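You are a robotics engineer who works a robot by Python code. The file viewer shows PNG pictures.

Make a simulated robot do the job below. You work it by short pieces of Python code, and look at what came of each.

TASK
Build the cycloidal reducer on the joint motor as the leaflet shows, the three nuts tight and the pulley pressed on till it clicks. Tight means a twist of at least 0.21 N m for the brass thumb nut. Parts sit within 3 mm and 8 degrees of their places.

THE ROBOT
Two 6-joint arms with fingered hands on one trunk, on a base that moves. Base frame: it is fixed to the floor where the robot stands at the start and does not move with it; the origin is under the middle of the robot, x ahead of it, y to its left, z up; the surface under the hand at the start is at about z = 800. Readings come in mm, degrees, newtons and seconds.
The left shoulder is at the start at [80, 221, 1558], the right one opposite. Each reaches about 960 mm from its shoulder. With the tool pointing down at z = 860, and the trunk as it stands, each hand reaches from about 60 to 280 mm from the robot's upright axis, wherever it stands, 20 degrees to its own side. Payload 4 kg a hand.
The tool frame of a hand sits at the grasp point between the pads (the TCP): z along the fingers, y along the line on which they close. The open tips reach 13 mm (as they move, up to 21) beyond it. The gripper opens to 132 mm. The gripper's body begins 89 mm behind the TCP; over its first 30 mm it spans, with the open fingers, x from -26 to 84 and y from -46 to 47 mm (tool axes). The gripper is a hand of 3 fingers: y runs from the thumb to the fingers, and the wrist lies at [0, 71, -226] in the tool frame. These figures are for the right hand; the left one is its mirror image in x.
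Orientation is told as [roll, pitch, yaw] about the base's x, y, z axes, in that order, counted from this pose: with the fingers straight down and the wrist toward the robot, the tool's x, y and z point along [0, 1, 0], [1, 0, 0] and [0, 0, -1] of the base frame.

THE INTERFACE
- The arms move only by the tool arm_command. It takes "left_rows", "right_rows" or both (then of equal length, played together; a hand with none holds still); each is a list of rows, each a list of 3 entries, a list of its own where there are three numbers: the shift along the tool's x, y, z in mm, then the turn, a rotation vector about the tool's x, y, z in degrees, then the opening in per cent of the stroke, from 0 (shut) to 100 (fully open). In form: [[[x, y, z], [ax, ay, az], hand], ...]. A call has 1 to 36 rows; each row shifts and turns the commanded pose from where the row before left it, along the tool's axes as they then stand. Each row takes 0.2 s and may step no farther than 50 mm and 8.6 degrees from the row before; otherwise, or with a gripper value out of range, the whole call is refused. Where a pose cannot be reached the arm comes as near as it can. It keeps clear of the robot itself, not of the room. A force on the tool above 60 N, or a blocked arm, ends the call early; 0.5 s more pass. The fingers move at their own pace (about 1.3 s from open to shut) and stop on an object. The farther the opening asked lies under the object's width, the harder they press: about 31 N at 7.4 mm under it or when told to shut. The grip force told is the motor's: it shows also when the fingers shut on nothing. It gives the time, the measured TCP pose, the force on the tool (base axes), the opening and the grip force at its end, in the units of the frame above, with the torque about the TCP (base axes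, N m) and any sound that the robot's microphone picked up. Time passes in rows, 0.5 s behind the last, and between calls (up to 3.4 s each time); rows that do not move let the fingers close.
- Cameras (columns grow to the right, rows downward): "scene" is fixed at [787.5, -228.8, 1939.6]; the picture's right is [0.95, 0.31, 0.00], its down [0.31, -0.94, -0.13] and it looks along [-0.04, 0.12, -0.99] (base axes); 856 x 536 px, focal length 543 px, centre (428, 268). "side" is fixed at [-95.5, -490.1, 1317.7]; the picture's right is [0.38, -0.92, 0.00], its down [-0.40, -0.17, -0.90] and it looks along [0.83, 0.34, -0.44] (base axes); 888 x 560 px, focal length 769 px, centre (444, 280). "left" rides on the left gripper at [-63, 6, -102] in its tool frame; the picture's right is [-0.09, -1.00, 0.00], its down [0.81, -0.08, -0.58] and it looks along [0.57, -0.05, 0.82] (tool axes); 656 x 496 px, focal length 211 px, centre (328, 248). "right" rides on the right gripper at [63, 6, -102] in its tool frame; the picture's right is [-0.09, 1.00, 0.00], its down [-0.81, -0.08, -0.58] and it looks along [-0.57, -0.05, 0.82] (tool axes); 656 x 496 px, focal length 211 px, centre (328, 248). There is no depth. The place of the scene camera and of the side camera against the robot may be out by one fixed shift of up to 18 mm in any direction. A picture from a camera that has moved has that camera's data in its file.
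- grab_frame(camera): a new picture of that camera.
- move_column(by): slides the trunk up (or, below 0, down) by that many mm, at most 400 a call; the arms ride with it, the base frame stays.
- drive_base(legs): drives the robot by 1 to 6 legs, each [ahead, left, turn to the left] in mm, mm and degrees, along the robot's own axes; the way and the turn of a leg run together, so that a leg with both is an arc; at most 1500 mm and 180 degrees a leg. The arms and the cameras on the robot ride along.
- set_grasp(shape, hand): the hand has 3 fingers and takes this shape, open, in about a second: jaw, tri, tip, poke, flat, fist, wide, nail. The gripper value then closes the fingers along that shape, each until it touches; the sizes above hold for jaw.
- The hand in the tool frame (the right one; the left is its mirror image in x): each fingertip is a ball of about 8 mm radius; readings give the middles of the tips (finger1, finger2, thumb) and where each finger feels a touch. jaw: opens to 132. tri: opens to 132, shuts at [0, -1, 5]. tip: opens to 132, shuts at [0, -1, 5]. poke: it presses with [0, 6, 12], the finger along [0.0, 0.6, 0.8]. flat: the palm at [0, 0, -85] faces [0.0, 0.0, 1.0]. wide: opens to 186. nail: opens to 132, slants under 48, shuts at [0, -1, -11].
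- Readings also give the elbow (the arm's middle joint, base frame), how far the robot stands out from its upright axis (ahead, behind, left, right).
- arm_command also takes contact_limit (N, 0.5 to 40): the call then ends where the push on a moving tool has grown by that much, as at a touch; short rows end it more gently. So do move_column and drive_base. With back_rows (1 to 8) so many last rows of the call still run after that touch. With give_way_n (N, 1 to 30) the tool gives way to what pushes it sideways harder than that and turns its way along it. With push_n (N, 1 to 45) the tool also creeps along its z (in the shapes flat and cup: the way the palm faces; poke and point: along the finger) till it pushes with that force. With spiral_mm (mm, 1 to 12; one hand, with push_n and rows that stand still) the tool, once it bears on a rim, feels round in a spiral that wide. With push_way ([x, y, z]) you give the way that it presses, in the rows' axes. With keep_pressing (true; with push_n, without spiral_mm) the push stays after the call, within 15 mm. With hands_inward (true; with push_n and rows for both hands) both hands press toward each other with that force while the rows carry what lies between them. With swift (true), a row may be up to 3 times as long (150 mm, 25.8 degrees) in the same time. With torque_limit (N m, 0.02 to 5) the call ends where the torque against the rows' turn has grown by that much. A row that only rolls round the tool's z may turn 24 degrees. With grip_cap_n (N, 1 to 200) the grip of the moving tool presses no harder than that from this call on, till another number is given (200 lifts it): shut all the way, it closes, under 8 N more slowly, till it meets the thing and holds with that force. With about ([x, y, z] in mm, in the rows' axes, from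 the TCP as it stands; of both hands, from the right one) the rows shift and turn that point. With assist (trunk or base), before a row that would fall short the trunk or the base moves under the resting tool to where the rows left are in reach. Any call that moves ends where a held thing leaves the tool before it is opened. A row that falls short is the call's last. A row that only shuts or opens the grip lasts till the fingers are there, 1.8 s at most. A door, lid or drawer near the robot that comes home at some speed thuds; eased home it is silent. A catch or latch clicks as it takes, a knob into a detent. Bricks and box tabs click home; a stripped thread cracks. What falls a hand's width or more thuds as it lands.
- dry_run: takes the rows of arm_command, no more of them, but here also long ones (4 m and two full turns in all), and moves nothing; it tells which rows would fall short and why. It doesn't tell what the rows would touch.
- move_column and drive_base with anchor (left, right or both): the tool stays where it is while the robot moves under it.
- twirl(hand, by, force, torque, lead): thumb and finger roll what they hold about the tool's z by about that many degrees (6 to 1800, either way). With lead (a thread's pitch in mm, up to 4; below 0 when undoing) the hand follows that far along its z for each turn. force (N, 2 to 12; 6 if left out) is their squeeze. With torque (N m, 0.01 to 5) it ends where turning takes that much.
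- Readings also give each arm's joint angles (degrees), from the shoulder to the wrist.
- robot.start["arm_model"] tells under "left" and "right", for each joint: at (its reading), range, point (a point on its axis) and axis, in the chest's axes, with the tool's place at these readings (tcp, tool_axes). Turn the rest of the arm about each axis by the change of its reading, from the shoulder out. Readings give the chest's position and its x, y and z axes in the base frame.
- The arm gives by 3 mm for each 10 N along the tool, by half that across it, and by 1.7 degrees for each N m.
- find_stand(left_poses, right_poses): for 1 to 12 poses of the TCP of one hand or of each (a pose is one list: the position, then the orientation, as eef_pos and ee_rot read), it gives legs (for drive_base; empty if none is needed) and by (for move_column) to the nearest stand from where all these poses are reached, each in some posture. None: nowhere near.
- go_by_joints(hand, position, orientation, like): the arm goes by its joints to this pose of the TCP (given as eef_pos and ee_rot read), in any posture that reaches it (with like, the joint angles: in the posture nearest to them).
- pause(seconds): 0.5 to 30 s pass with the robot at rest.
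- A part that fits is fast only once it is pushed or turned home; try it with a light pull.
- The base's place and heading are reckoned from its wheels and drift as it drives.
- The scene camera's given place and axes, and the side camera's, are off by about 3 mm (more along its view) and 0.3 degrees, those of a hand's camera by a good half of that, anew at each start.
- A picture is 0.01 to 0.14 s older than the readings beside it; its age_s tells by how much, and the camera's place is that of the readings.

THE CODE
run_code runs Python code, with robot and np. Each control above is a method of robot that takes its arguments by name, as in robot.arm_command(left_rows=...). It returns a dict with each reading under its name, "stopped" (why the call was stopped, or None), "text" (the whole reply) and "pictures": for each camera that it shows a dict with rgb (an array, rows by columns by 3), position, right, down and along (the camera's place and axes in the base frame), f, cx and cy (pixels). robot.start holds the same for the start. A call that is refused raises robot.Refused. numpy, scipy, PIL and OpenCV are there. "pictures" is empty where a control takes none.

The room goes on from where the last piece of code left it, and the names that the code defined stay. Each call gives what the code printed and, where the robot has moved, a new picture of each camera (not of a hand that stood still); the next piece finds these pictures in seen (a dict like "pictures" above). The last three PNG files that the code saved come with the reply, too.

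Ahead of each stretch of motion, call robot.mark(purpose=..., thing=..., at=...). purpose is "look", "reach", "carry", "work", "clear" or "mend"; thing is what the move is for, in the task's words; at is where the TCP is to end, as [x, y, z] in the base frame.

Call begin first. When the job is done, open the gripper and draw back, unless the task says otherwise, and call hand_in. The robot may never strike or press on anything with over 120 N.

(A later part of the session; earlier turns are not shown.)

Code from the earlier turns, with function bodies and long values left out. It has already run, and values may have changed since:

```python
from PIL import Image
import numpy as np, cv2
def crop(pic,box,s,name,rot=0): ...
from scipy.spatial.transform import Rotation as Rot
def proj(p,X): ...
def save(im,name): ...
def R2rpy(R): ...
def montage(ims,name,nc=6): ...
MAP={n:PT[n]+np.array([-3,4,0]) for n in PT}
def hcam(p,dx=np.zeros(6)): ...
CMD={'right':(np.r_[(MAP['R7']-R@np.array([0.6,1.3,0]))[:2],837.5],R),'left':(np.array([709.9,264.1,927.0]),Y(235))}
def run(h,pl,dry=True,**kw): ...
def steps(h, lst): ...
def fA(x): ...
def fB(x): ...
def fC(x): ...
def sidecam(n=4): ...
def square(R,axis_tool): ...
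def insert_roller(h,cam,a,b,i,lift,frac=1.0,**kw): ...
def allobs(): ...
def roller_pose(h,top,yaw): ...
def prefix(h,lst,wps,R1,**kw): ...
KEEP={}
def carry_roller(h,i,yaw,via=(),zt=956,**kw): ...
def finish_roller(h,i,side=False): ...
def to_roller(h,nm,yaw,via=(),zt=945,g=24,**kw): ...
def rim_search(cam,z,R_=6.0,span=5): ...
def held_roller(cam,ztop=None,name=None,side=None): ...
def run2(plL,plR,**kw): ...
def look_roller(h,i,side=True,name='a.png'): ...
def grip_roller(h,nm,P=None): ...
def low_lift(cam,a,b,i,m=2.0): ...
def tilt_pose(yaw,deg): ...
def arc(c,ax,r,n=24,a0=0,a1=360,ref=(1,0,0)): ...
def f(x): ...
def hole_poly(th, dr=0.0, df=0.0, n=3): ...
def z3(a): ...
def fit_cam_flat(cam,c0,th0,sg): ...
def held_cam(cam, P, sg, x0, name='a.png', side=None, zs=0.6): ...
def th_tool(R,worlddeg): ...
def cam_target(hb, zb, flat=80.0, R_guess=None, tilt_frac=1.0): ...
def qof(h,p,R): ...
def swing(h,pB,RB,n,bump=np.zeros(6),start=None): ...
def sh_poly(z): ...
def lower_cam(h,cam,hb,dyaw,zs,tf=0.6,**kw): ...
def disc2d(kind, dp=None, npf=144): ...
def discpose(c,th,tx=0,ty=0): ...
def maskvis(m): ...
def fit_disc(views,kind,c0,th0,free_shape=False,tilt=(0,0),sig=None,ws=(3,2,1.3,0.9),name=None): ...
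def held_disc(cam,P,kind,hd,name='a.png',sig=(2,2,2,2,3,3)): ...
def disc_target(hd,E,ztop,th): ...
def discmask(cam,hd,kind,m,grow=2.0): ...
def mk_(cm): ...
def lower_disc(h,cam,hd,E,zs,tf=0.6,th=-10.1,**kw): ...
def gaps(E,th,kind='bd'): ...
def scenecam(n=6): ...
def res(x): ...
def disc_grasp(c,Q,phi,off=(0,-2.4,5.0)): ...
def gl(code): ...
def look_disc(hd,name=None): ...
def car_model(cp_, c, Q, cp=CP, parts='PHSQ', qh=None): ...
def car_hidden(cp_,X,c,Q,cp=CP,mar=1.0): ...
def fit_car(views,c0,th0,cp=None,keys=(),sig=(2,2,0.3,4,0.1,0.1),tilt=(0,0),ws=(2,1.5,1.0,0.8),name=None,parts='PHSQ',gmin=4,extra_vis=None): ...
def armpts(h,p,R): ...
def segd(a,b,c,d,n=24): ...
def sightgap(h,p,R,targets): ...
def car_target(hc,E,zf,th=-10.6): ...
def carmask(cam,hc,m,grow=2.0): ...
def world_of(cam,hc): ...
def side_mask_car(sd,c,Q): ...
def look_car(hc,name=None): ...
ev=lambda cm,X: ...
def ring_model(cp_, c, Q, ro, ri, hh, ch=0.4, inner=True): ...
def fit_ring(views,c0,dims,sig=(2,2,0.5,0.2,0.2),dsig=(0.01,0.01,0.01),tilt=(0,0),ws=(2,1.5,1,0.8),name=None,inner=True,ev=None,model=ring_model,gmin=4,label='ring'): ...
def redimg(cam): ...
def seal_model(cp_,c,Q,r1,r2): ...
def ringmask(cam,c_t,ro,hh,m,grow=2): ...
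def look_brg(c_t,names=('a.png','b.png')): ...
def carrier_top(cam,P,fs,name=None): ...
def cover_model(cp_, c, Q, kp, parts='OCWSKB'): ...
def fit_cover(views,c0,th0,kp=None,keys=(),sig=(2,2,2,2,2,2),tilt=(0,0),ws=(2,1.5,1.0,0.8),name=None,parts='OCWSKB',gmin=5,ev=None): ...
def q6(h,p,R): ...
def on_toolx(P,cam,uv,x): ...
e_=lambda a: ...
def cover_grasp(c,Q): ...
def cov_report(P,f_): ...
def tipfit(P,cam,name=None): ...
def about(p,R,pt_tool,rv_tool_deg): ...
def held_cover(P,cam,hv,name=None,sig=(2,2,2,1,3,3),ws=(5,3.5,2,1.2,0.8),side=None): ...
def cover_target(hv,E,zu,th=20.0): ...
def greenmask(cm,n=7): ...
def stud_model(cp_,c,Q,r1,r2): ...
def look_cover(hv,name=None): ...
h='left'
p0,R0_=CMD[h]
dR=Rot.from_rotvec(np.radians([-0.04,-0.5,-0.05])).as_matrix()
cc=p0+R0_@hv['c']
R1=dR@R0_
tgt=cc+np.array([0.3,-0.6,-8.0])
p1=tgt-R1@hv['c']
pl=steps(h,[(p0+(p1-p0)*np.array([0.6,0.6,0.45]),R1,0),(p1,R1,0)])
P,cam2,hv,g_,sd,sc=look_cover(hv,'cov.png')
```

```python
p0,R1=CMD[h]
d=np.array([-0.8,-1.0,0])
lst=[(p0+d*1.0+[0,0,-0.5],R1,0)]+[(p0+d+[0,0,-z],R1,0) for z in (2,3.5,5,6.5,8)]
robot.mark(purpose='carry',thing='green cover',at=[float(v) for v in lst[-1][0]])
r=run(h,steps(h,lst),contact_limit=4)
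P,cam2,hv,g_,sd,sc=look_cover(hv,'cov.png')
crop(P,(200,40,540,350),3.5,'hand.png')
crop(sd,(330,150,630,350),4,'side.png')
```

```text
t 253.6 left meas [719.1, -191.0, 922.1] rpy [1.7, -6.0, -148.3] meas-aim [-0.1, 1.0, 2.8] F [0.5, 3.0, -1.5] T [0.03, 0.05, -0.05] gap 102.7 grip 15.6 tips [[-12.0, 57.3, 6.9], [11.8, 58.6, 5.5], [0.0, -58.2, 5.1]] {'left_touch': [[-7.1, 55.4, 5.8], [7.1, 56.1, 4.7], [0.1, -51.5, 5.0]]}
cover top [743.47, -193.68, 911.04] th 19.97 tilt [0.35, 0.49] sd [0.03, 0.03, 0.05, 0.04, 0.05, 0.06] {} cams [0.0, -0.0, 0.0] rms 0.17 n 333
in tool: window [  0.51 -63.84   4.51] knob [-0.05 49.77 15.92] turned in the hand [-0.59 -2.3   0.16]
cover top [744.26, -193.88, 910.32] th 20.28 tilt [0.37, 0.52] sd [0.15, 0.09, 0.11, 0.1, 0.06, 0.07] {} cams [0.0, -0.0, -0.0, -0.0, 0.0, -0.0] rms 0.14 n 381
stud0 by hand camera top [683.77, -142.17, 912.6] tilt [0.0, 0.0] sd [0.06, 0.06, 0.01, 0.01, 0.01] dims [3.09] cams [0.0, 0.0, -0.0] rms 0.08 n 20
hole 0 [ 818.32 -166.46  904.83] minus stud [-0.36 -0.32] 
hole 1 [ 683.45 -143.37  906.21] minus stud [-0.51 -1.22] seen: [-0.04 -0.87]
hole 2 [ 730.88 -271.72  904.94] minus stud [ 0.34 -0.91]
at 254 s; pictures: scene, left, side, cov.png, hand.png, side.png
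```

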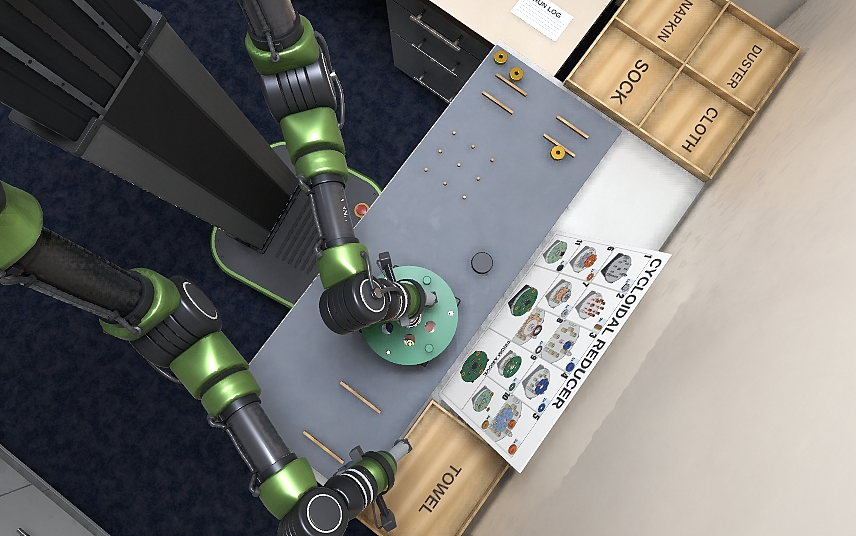

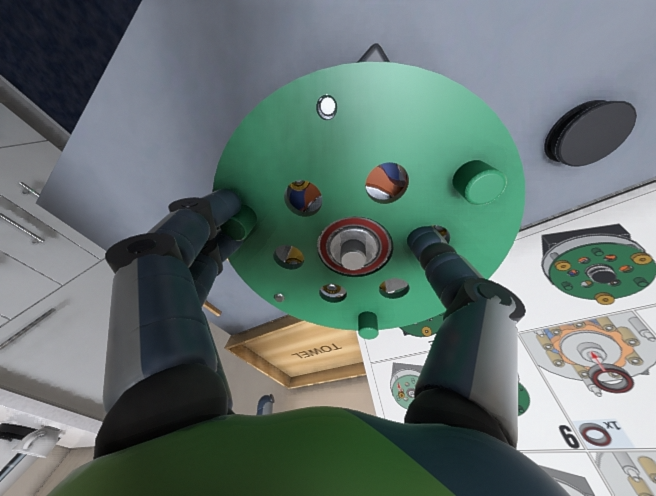

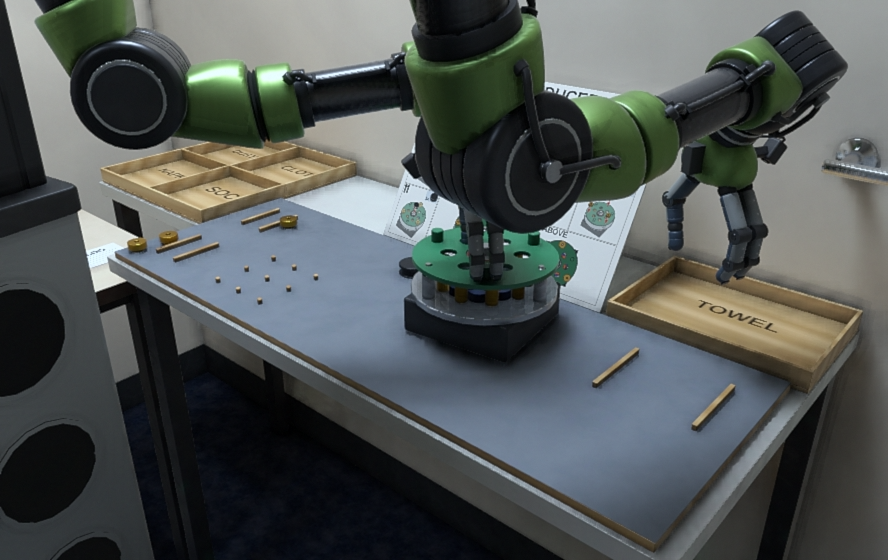

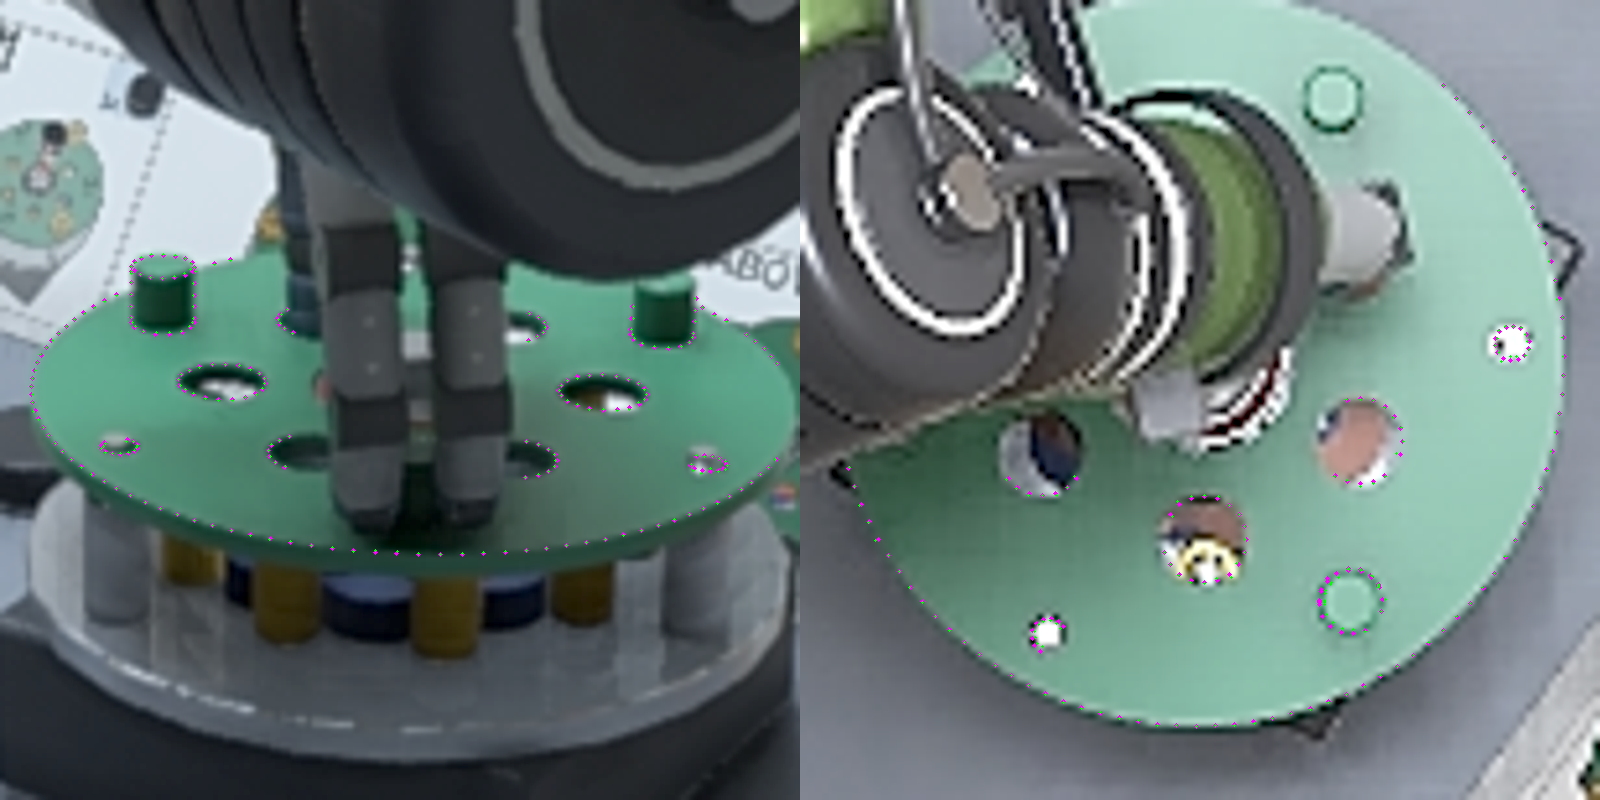

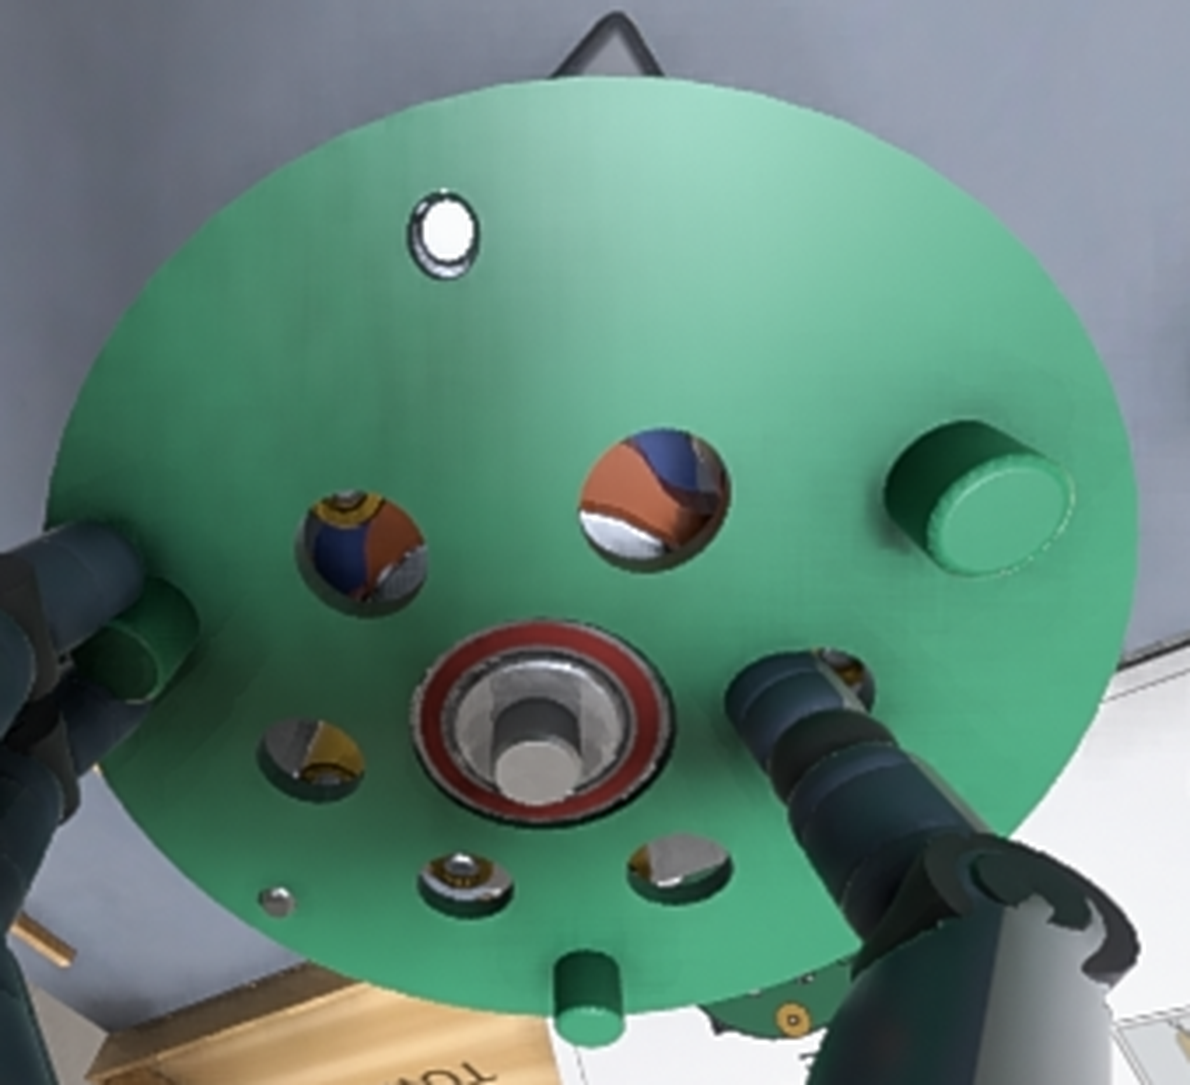

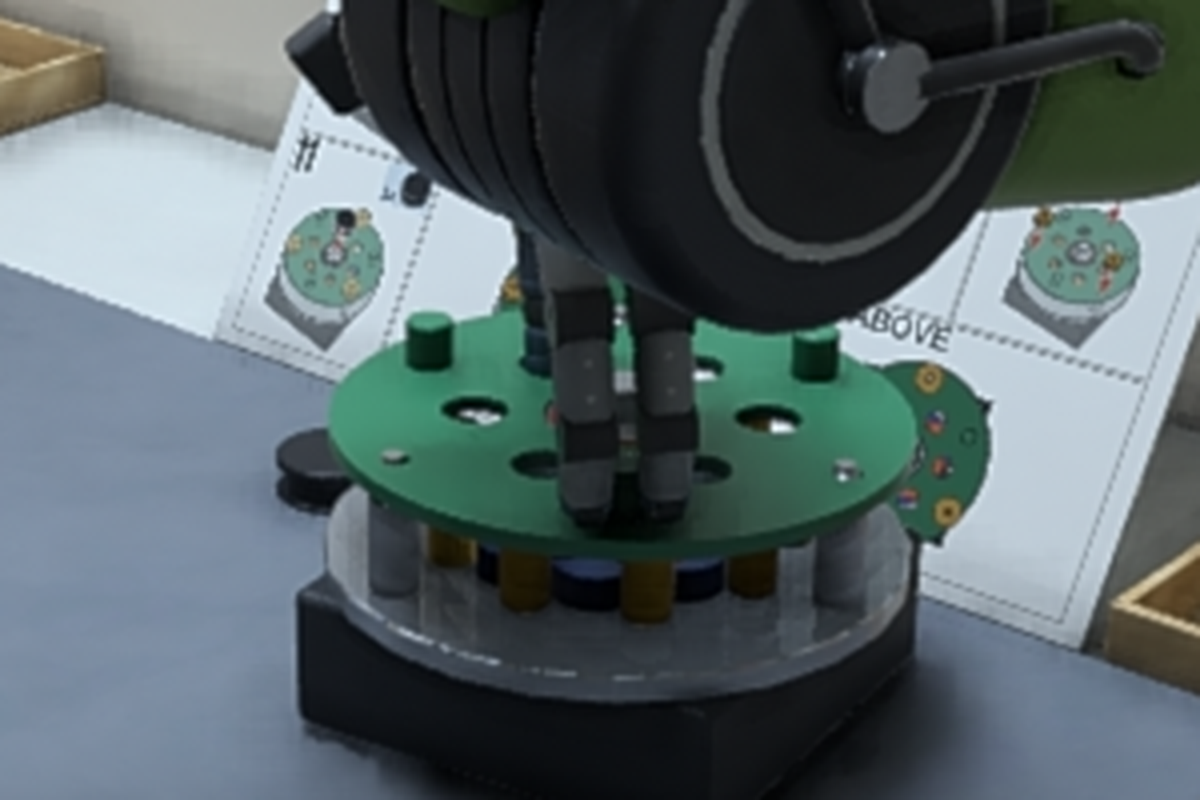

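```python
p0,R1=CMD[h]
d=np.array([0.1,0.6,0])
lst=[(p0+d+[0,0,-z],R1,0) for z in (0.8,1.6,2.4,3.2,4.0,4.8,5.6,6.4,7.0)]
robot.mark(purpose='carry',thing='green cover',at=[float(v) for v in lst[-1][0]])
r=run(h,steps(h,lst),contact_limit=3.5)
P,cam2,hv,g_,sd,sc=look_cover(hv,None)
crop(P,(200,40,540,350),3.5,'hand.png')
crop(sd,(330,150,630,350),4,'side.png')
```

```text
t 255.6 left meas [718.9, -190.6, 916.0] rpy [1.9, -5.8, -148.4] meas-aim [-0.5, 0.9, 3.7] F [0.1, 3.0, 0.5] T [0.07, -0.02, -0.03] gap 102.6 grip 16.7 tips [[-12.0, 57.3, 6.9], [11.0, 57.8, 5.8], [0.0, -58.2, 5.1]] {'left_touch': [[-7.2, 55.0, 5.8], [6.9, 56.2, 4.6], [0.2, -52.3, 5.3]]}
cover top [743.26, -193.33, 905.46] th 20.02 tilt [-0.04, -0.19] sd [0.04, 0.03, 0.04, 0.04, 0.05, 0.06] {} cams [0.0, 0.0, -0.0] rms 0.17 n 329
in tool: window [  0.43 -63.74   4.06] knob [ 0.13 49.82 15.91] turned in the hand [-0.37 -1.83  0.07]
cover top [744.02, -193.88, 904.99] th 20.20 tilt [-0.05, -0.11] sd [0.14, 0.09, 0.11, 0.1, 0.06, 0.07] {} cams [-0.0, 0.0, -0.0, 0.0, -0.0, -0.0] rms 0.14 n 391
stud0 by hand camera top [683.77, -142.04, 912.6] tilt [0.0, 0.0] sd [0.06, 0.05, 0.01, 0.01, 0.01] dims [3.08] cams [0.0, -0.0, -0.0] rms 0.09 n 20
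hole 0 [ 818.18 -166.61  900.11] minus stud [-0.5  -0.47] 
hole 1 [ 683.34 -143.31  899.84] minus stud [-0.62 -1.16] seen: [-0.26 -1.08]
hole 2 [ 730.58 -271.73  900.03] minus stud [ 0.04 -0.92]
at 256 s; pictures: scene, left, side, hand.png, side.png
```

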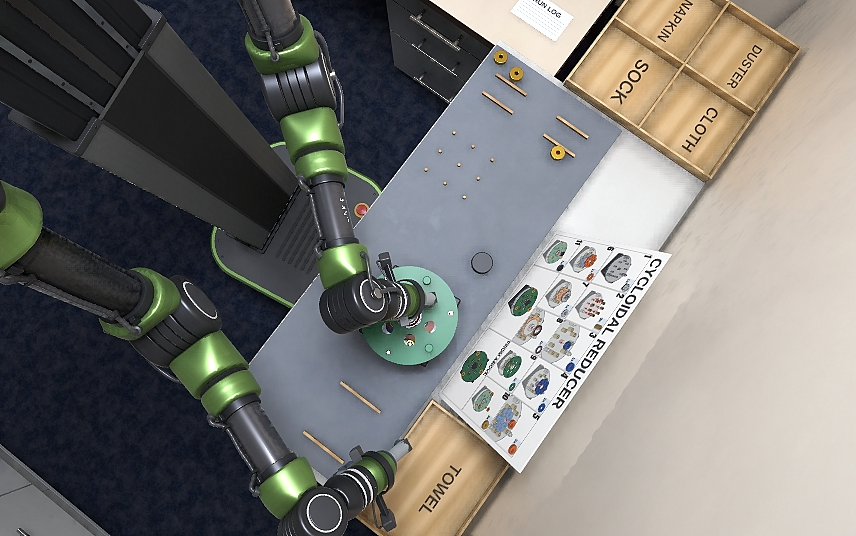

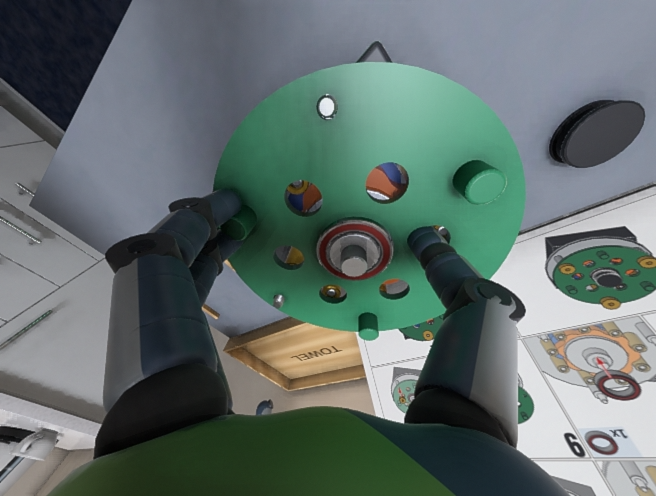

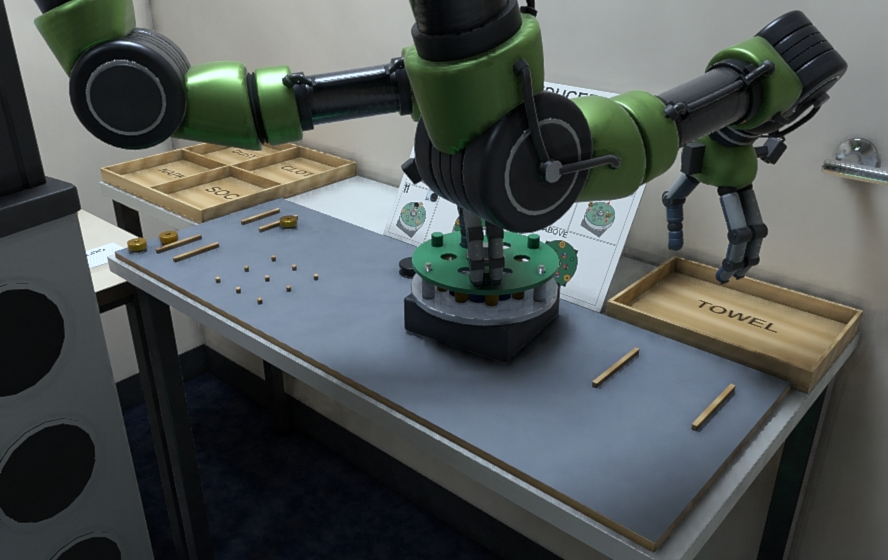

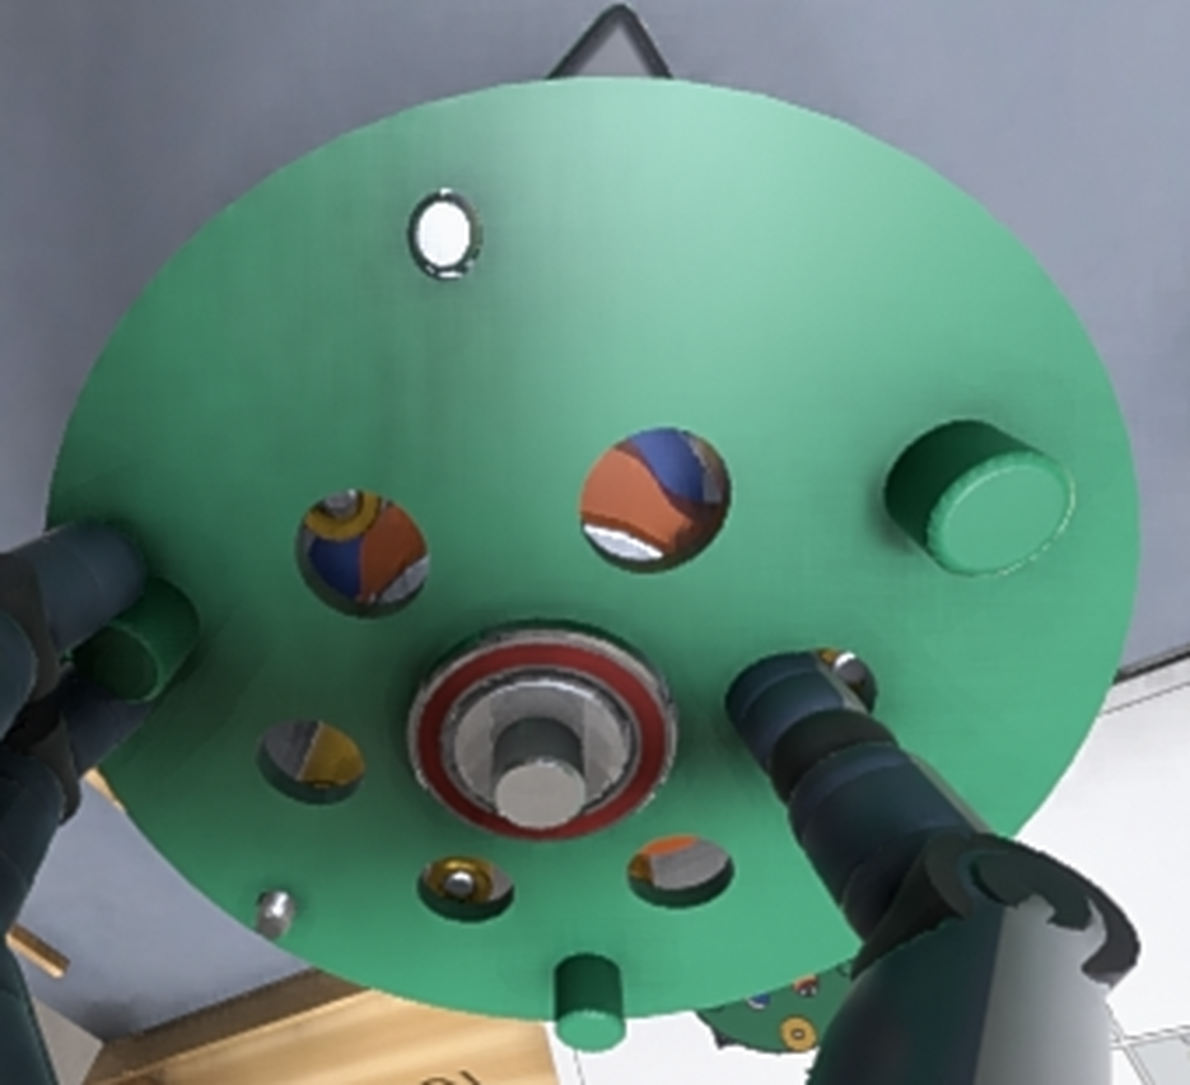

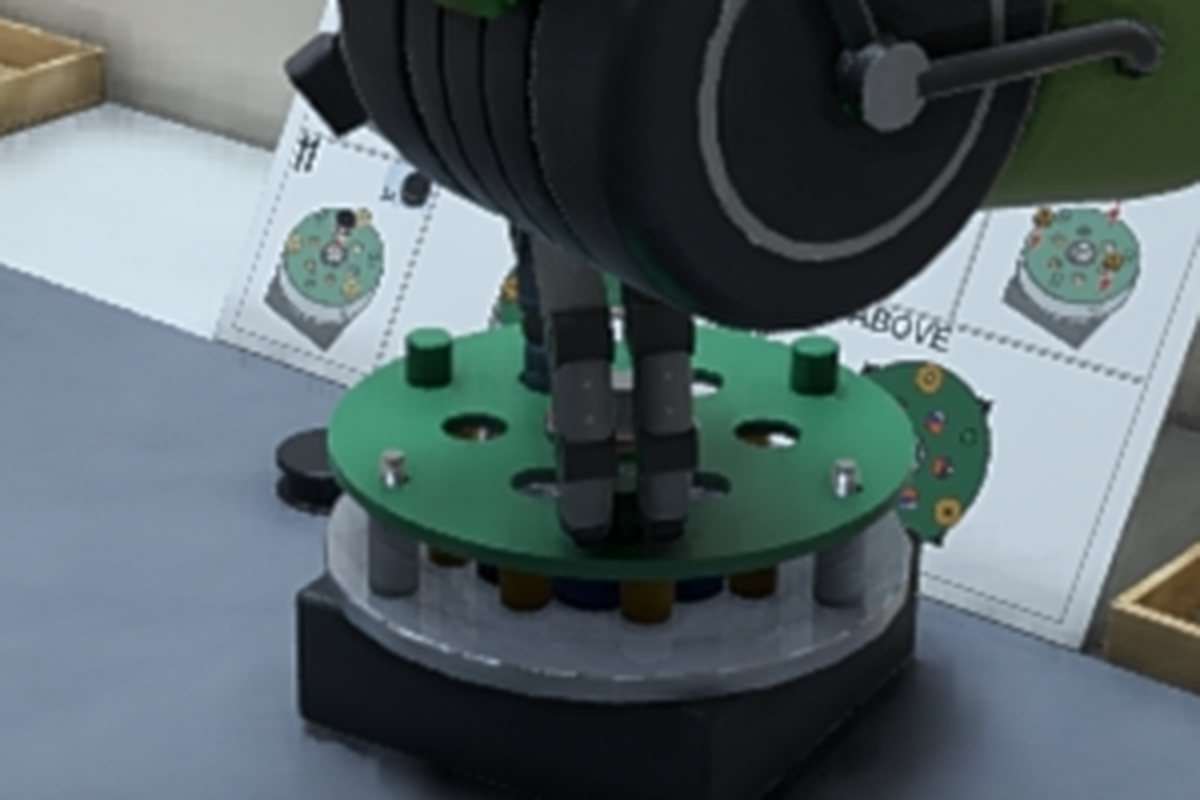

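```python
p0,R1=CMD[h]
d=np.array([0.0,0.4,0.5])
robot.mark(purpose='clear',thing='green cover',at=[float(v) for v in p0+[0,0,45]])
r=run(h,steps(h,[(p0+d*0.5,R1,83),(p0+d,R1,83),(None,None,83)]))
P,cam2,hv,g_,sd,sc=look_cover(hv,None)
crop(P,(200,40,540,350),3.5,'hand.png')
crop(sd,(330,150,630,350),4,'side.png')
```

```text
t 258.3 left meas [719.1, -190.9, 916.6] rpy [2.0, -5.6, -148.5] meas-aim [-0.2, 0.2, 3.8] F [-4.5, -2.6, 4.1] T [0.14, -0.15, 0.05] gap 111.0 grip 0.1 tips [[-11.5, 60.4, 6.4], [11.9, 62.1, 6.4], [0.5, -59.3, 5.5]] {'left_touch': [None, None, [-0.6, -60.9, 8.5]]}
cover top [743.81, -193.43, 905.62] th 20.07 tilt [0.04, -0.21] sd [0.04, 0.03, 0.04, 0.04, 0.05, 0.06] {} cams [-0.0, -0.0, 0.0] rms 0.17 n 330
in tool: window [  0.22 -64.1    4.63] knob [ 0.23 49.5  16.14] turned in the hand [-0.55 -1.94 -0.09]
cover top [743.83, -193.86, 904.99] th 20.23 tilt [-0.03, -0.11] sd [0.14, 0.09, 0.11, 0.1, 0.07, 0.07] {} cams [-0.0, 0.0, -0.0, 0.0, -0.0, -0.0] rms 0.15 n 396
stud0 by hand camera top [683.79, -142.0, 912.6] tilt [0.0, 0.0] sd [0.06, 0.06, 0.01, 0.01, 0.01] dims [3.08] cams [0.0, -0.0, -0.0] rms 0.12 n 20
hole 0 [ 817.97 -166.54  900.11] minus stud [-0.71 -0.4 ] 
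hole 1 [ 683.12 -143.33  899.85] minus stud [-0.84 -1.17] seen: [-0.51 -1.14]
hole 2 [ 730.44 -271.71  900.  ] minus stud [-0.1 -0.9]
at 258 s; pictures: scene, left, side, hand.png, side.png
```

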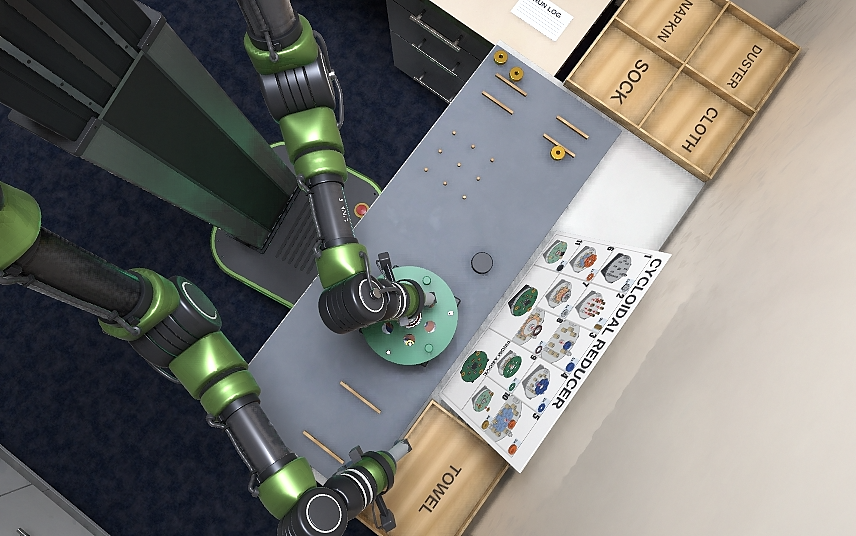

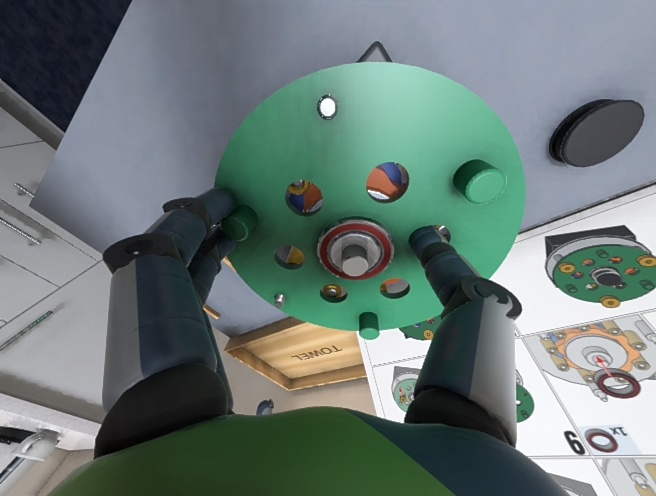

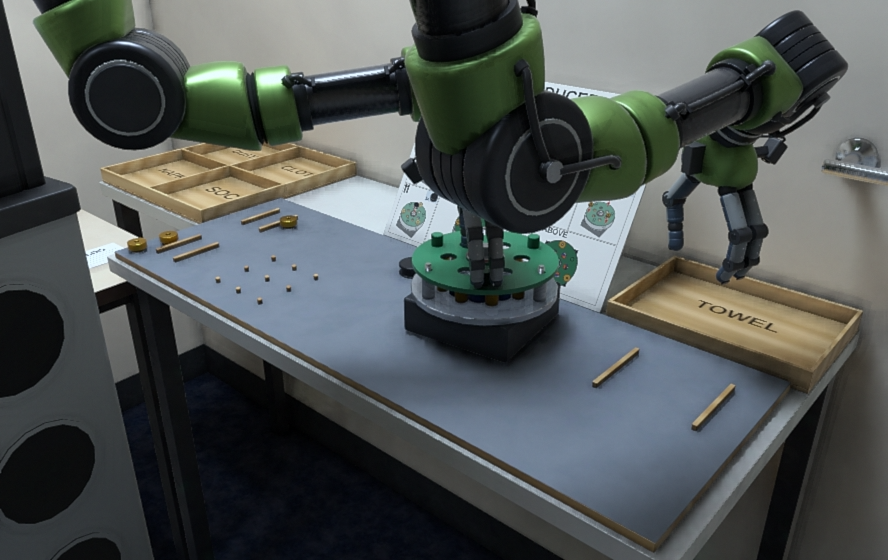

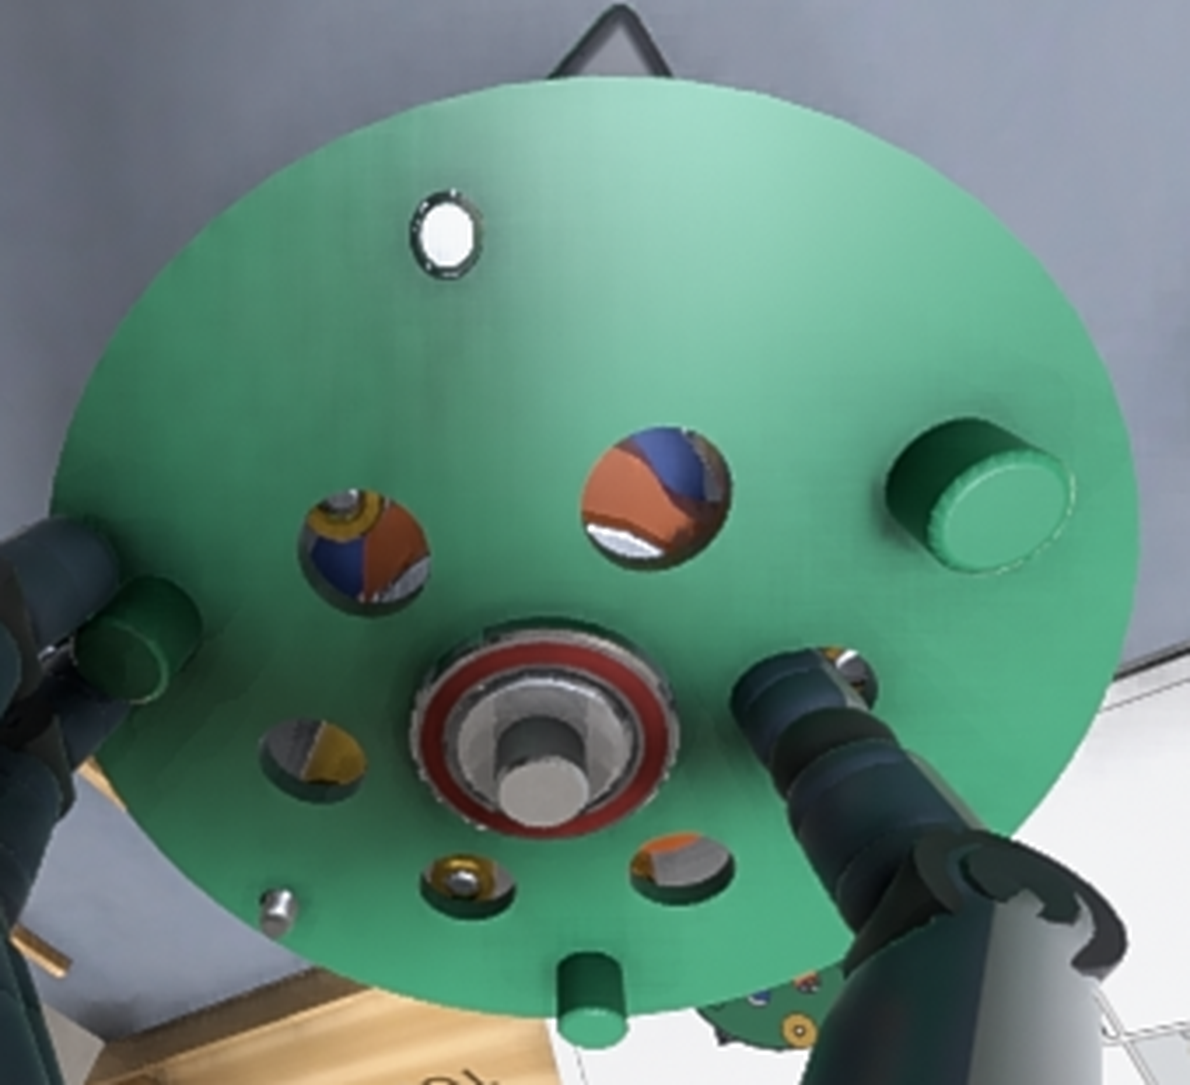

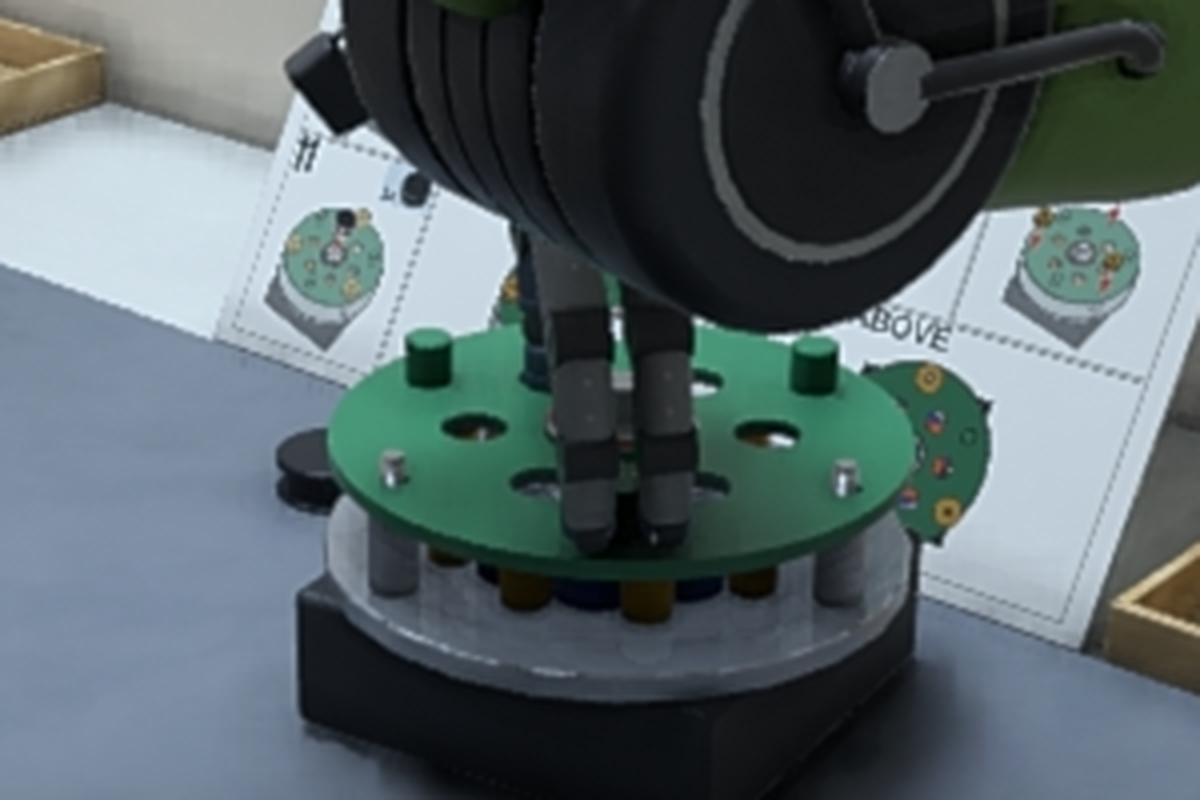

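```python
def tile(cam,X,hw,size=400):
    uv=proj(cam,np.array(X,float)); d=np.dot(np.array(X)-cam['position'],cam['along']); hs=int(np.ceil(hw*cam['f']/d)); u,v=uv.astype(int)
    im=Image.fromarray(cam['rgb']).crop((u-hs,v-hs,u+hs,v+hs)).resize((size,size),Image.LANCZOS); return np.array(im)
ims=[]
for k in ['b0','b1','b2']:
    cm=hcam(KEEP[k])
    for n in ['nA','nB']:
        print(k,n,np.round(proj(cm,np.r_[MAP[n][:2],820])),np.round(np.linalg.norm(cm['position']-np.r_[MAP[n][:2],820])))
        ims.append(tile(cm,np.r_[MAP[n][:2],819],28))
cm=hcam(KEEP['cv0']); ims.append(tile(cm,np.r_[MAP['nC'][:2],819],28))
for n in ['nA','nB','nC']: ims.append(tile(sd,np.r_[MAP[n][:2],819],28))
for n in ['nB','nC']: ims.append(tile(sc,np.r_[MAP[n][:2],819],40))
montage(ims,'nuts.png',4)
print(MAP)
```

```text
b0 nA [602. 179.] 216.0
b0 nB [532. 243.] 218.0
b1 nA [653. 195.] 201.0
b1 nB [562. 266.] 203.0
b2 nA [652. 197.] 203.0
b2 nB [562. 266.] 205.0
{'R1': array([703.293, 276.898, 839.772]), 'R2': array([726.453, 299.275, 839.776]), 'R3': array([834.876, 349.098, 839.777]), 'R4': array([886.923, 362.751, 839.763]), 'R5': array([881.157, 272.422, 839.782]), 'R6': array([905.254, -44.889, 839.779]), 'R7': array([ 593.354, -139.566,  839.778]), 'R8': array([ 671.793, -326.729,  839.761]), 'R9': array([ 729.485, -356.609,  839.766]), 'bc': array([ 542.621, -327.385,  821.607]), 'bd': array([ 558.971, -429.832,  821.663]), 'brg': array([741.101, 223.983, 821.791]), 'car': array([961.052, 294.303, 861.815]), 'cov': array([855.559,  99.019, 819.764]), 'h1': array([880.778, 173.542, 820.771]), 'h2': array([778.64 ,  83.684, 823.734]), 'h3': array([907.909,  39.819, 817.523]), 'k1': array([808.514, 152.652, 839.228]), 'k2': array([926.257, 113.201, 832.585]), 'k3': array([832.66 ,  30.457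, 835.233]), 'nA': array([753.9  , 393.641, 826.125]), 'nB': array([796.684, 367.941, 826.097]), 'nC': array([930.668, 227.089, 826.078]), 'oc': array([ 625.195, -328.677,  821.65 ]), 'od': array([ 702.866, -473.783,  827.158]), 'p1': array([709.526, 204.15 , 817.141]), 'p2': array([756.774, 188.389, 817.139]), 'p3': array([693.535, 157.05 , 817.127]), 'p4': array([740.738, 141.304, 817.131]), 'p5': array([677.588, 109.183, 817.13 ]), 'p6': array([725.104,  93.624, 817.13 ]), 'pul': array([849.238, -44.776, 826.095]), 'q0': array([ 709.166, -150.89 ,  896.026]), 'q1': array([ 744.481, -138.082,  896.015]), 'q2': array([ 779.775, -151.009,  896.02 ]), 'q3': array([ 798.514, -183.564,  896.019]), 'q4': array([ 791.917, -220.594,  896.013]), 'q5': array([ 763.077, -244.699,  896.005]), 'q6': array([ 725.515, -244.622,  896.017]), 'q7': array([ 696.768, -220.419,  896.013]), 'q8': array([ 690.308, -183.426,  896.016]), 's0': array([ 684.112, -142.194,  907.559]), 's2': array([ 728.343, -271.274,  910.719]), 'sh': array([ 742.26 , -195.081,  889.242])}
at 258 s; pictures: nuts.png
```

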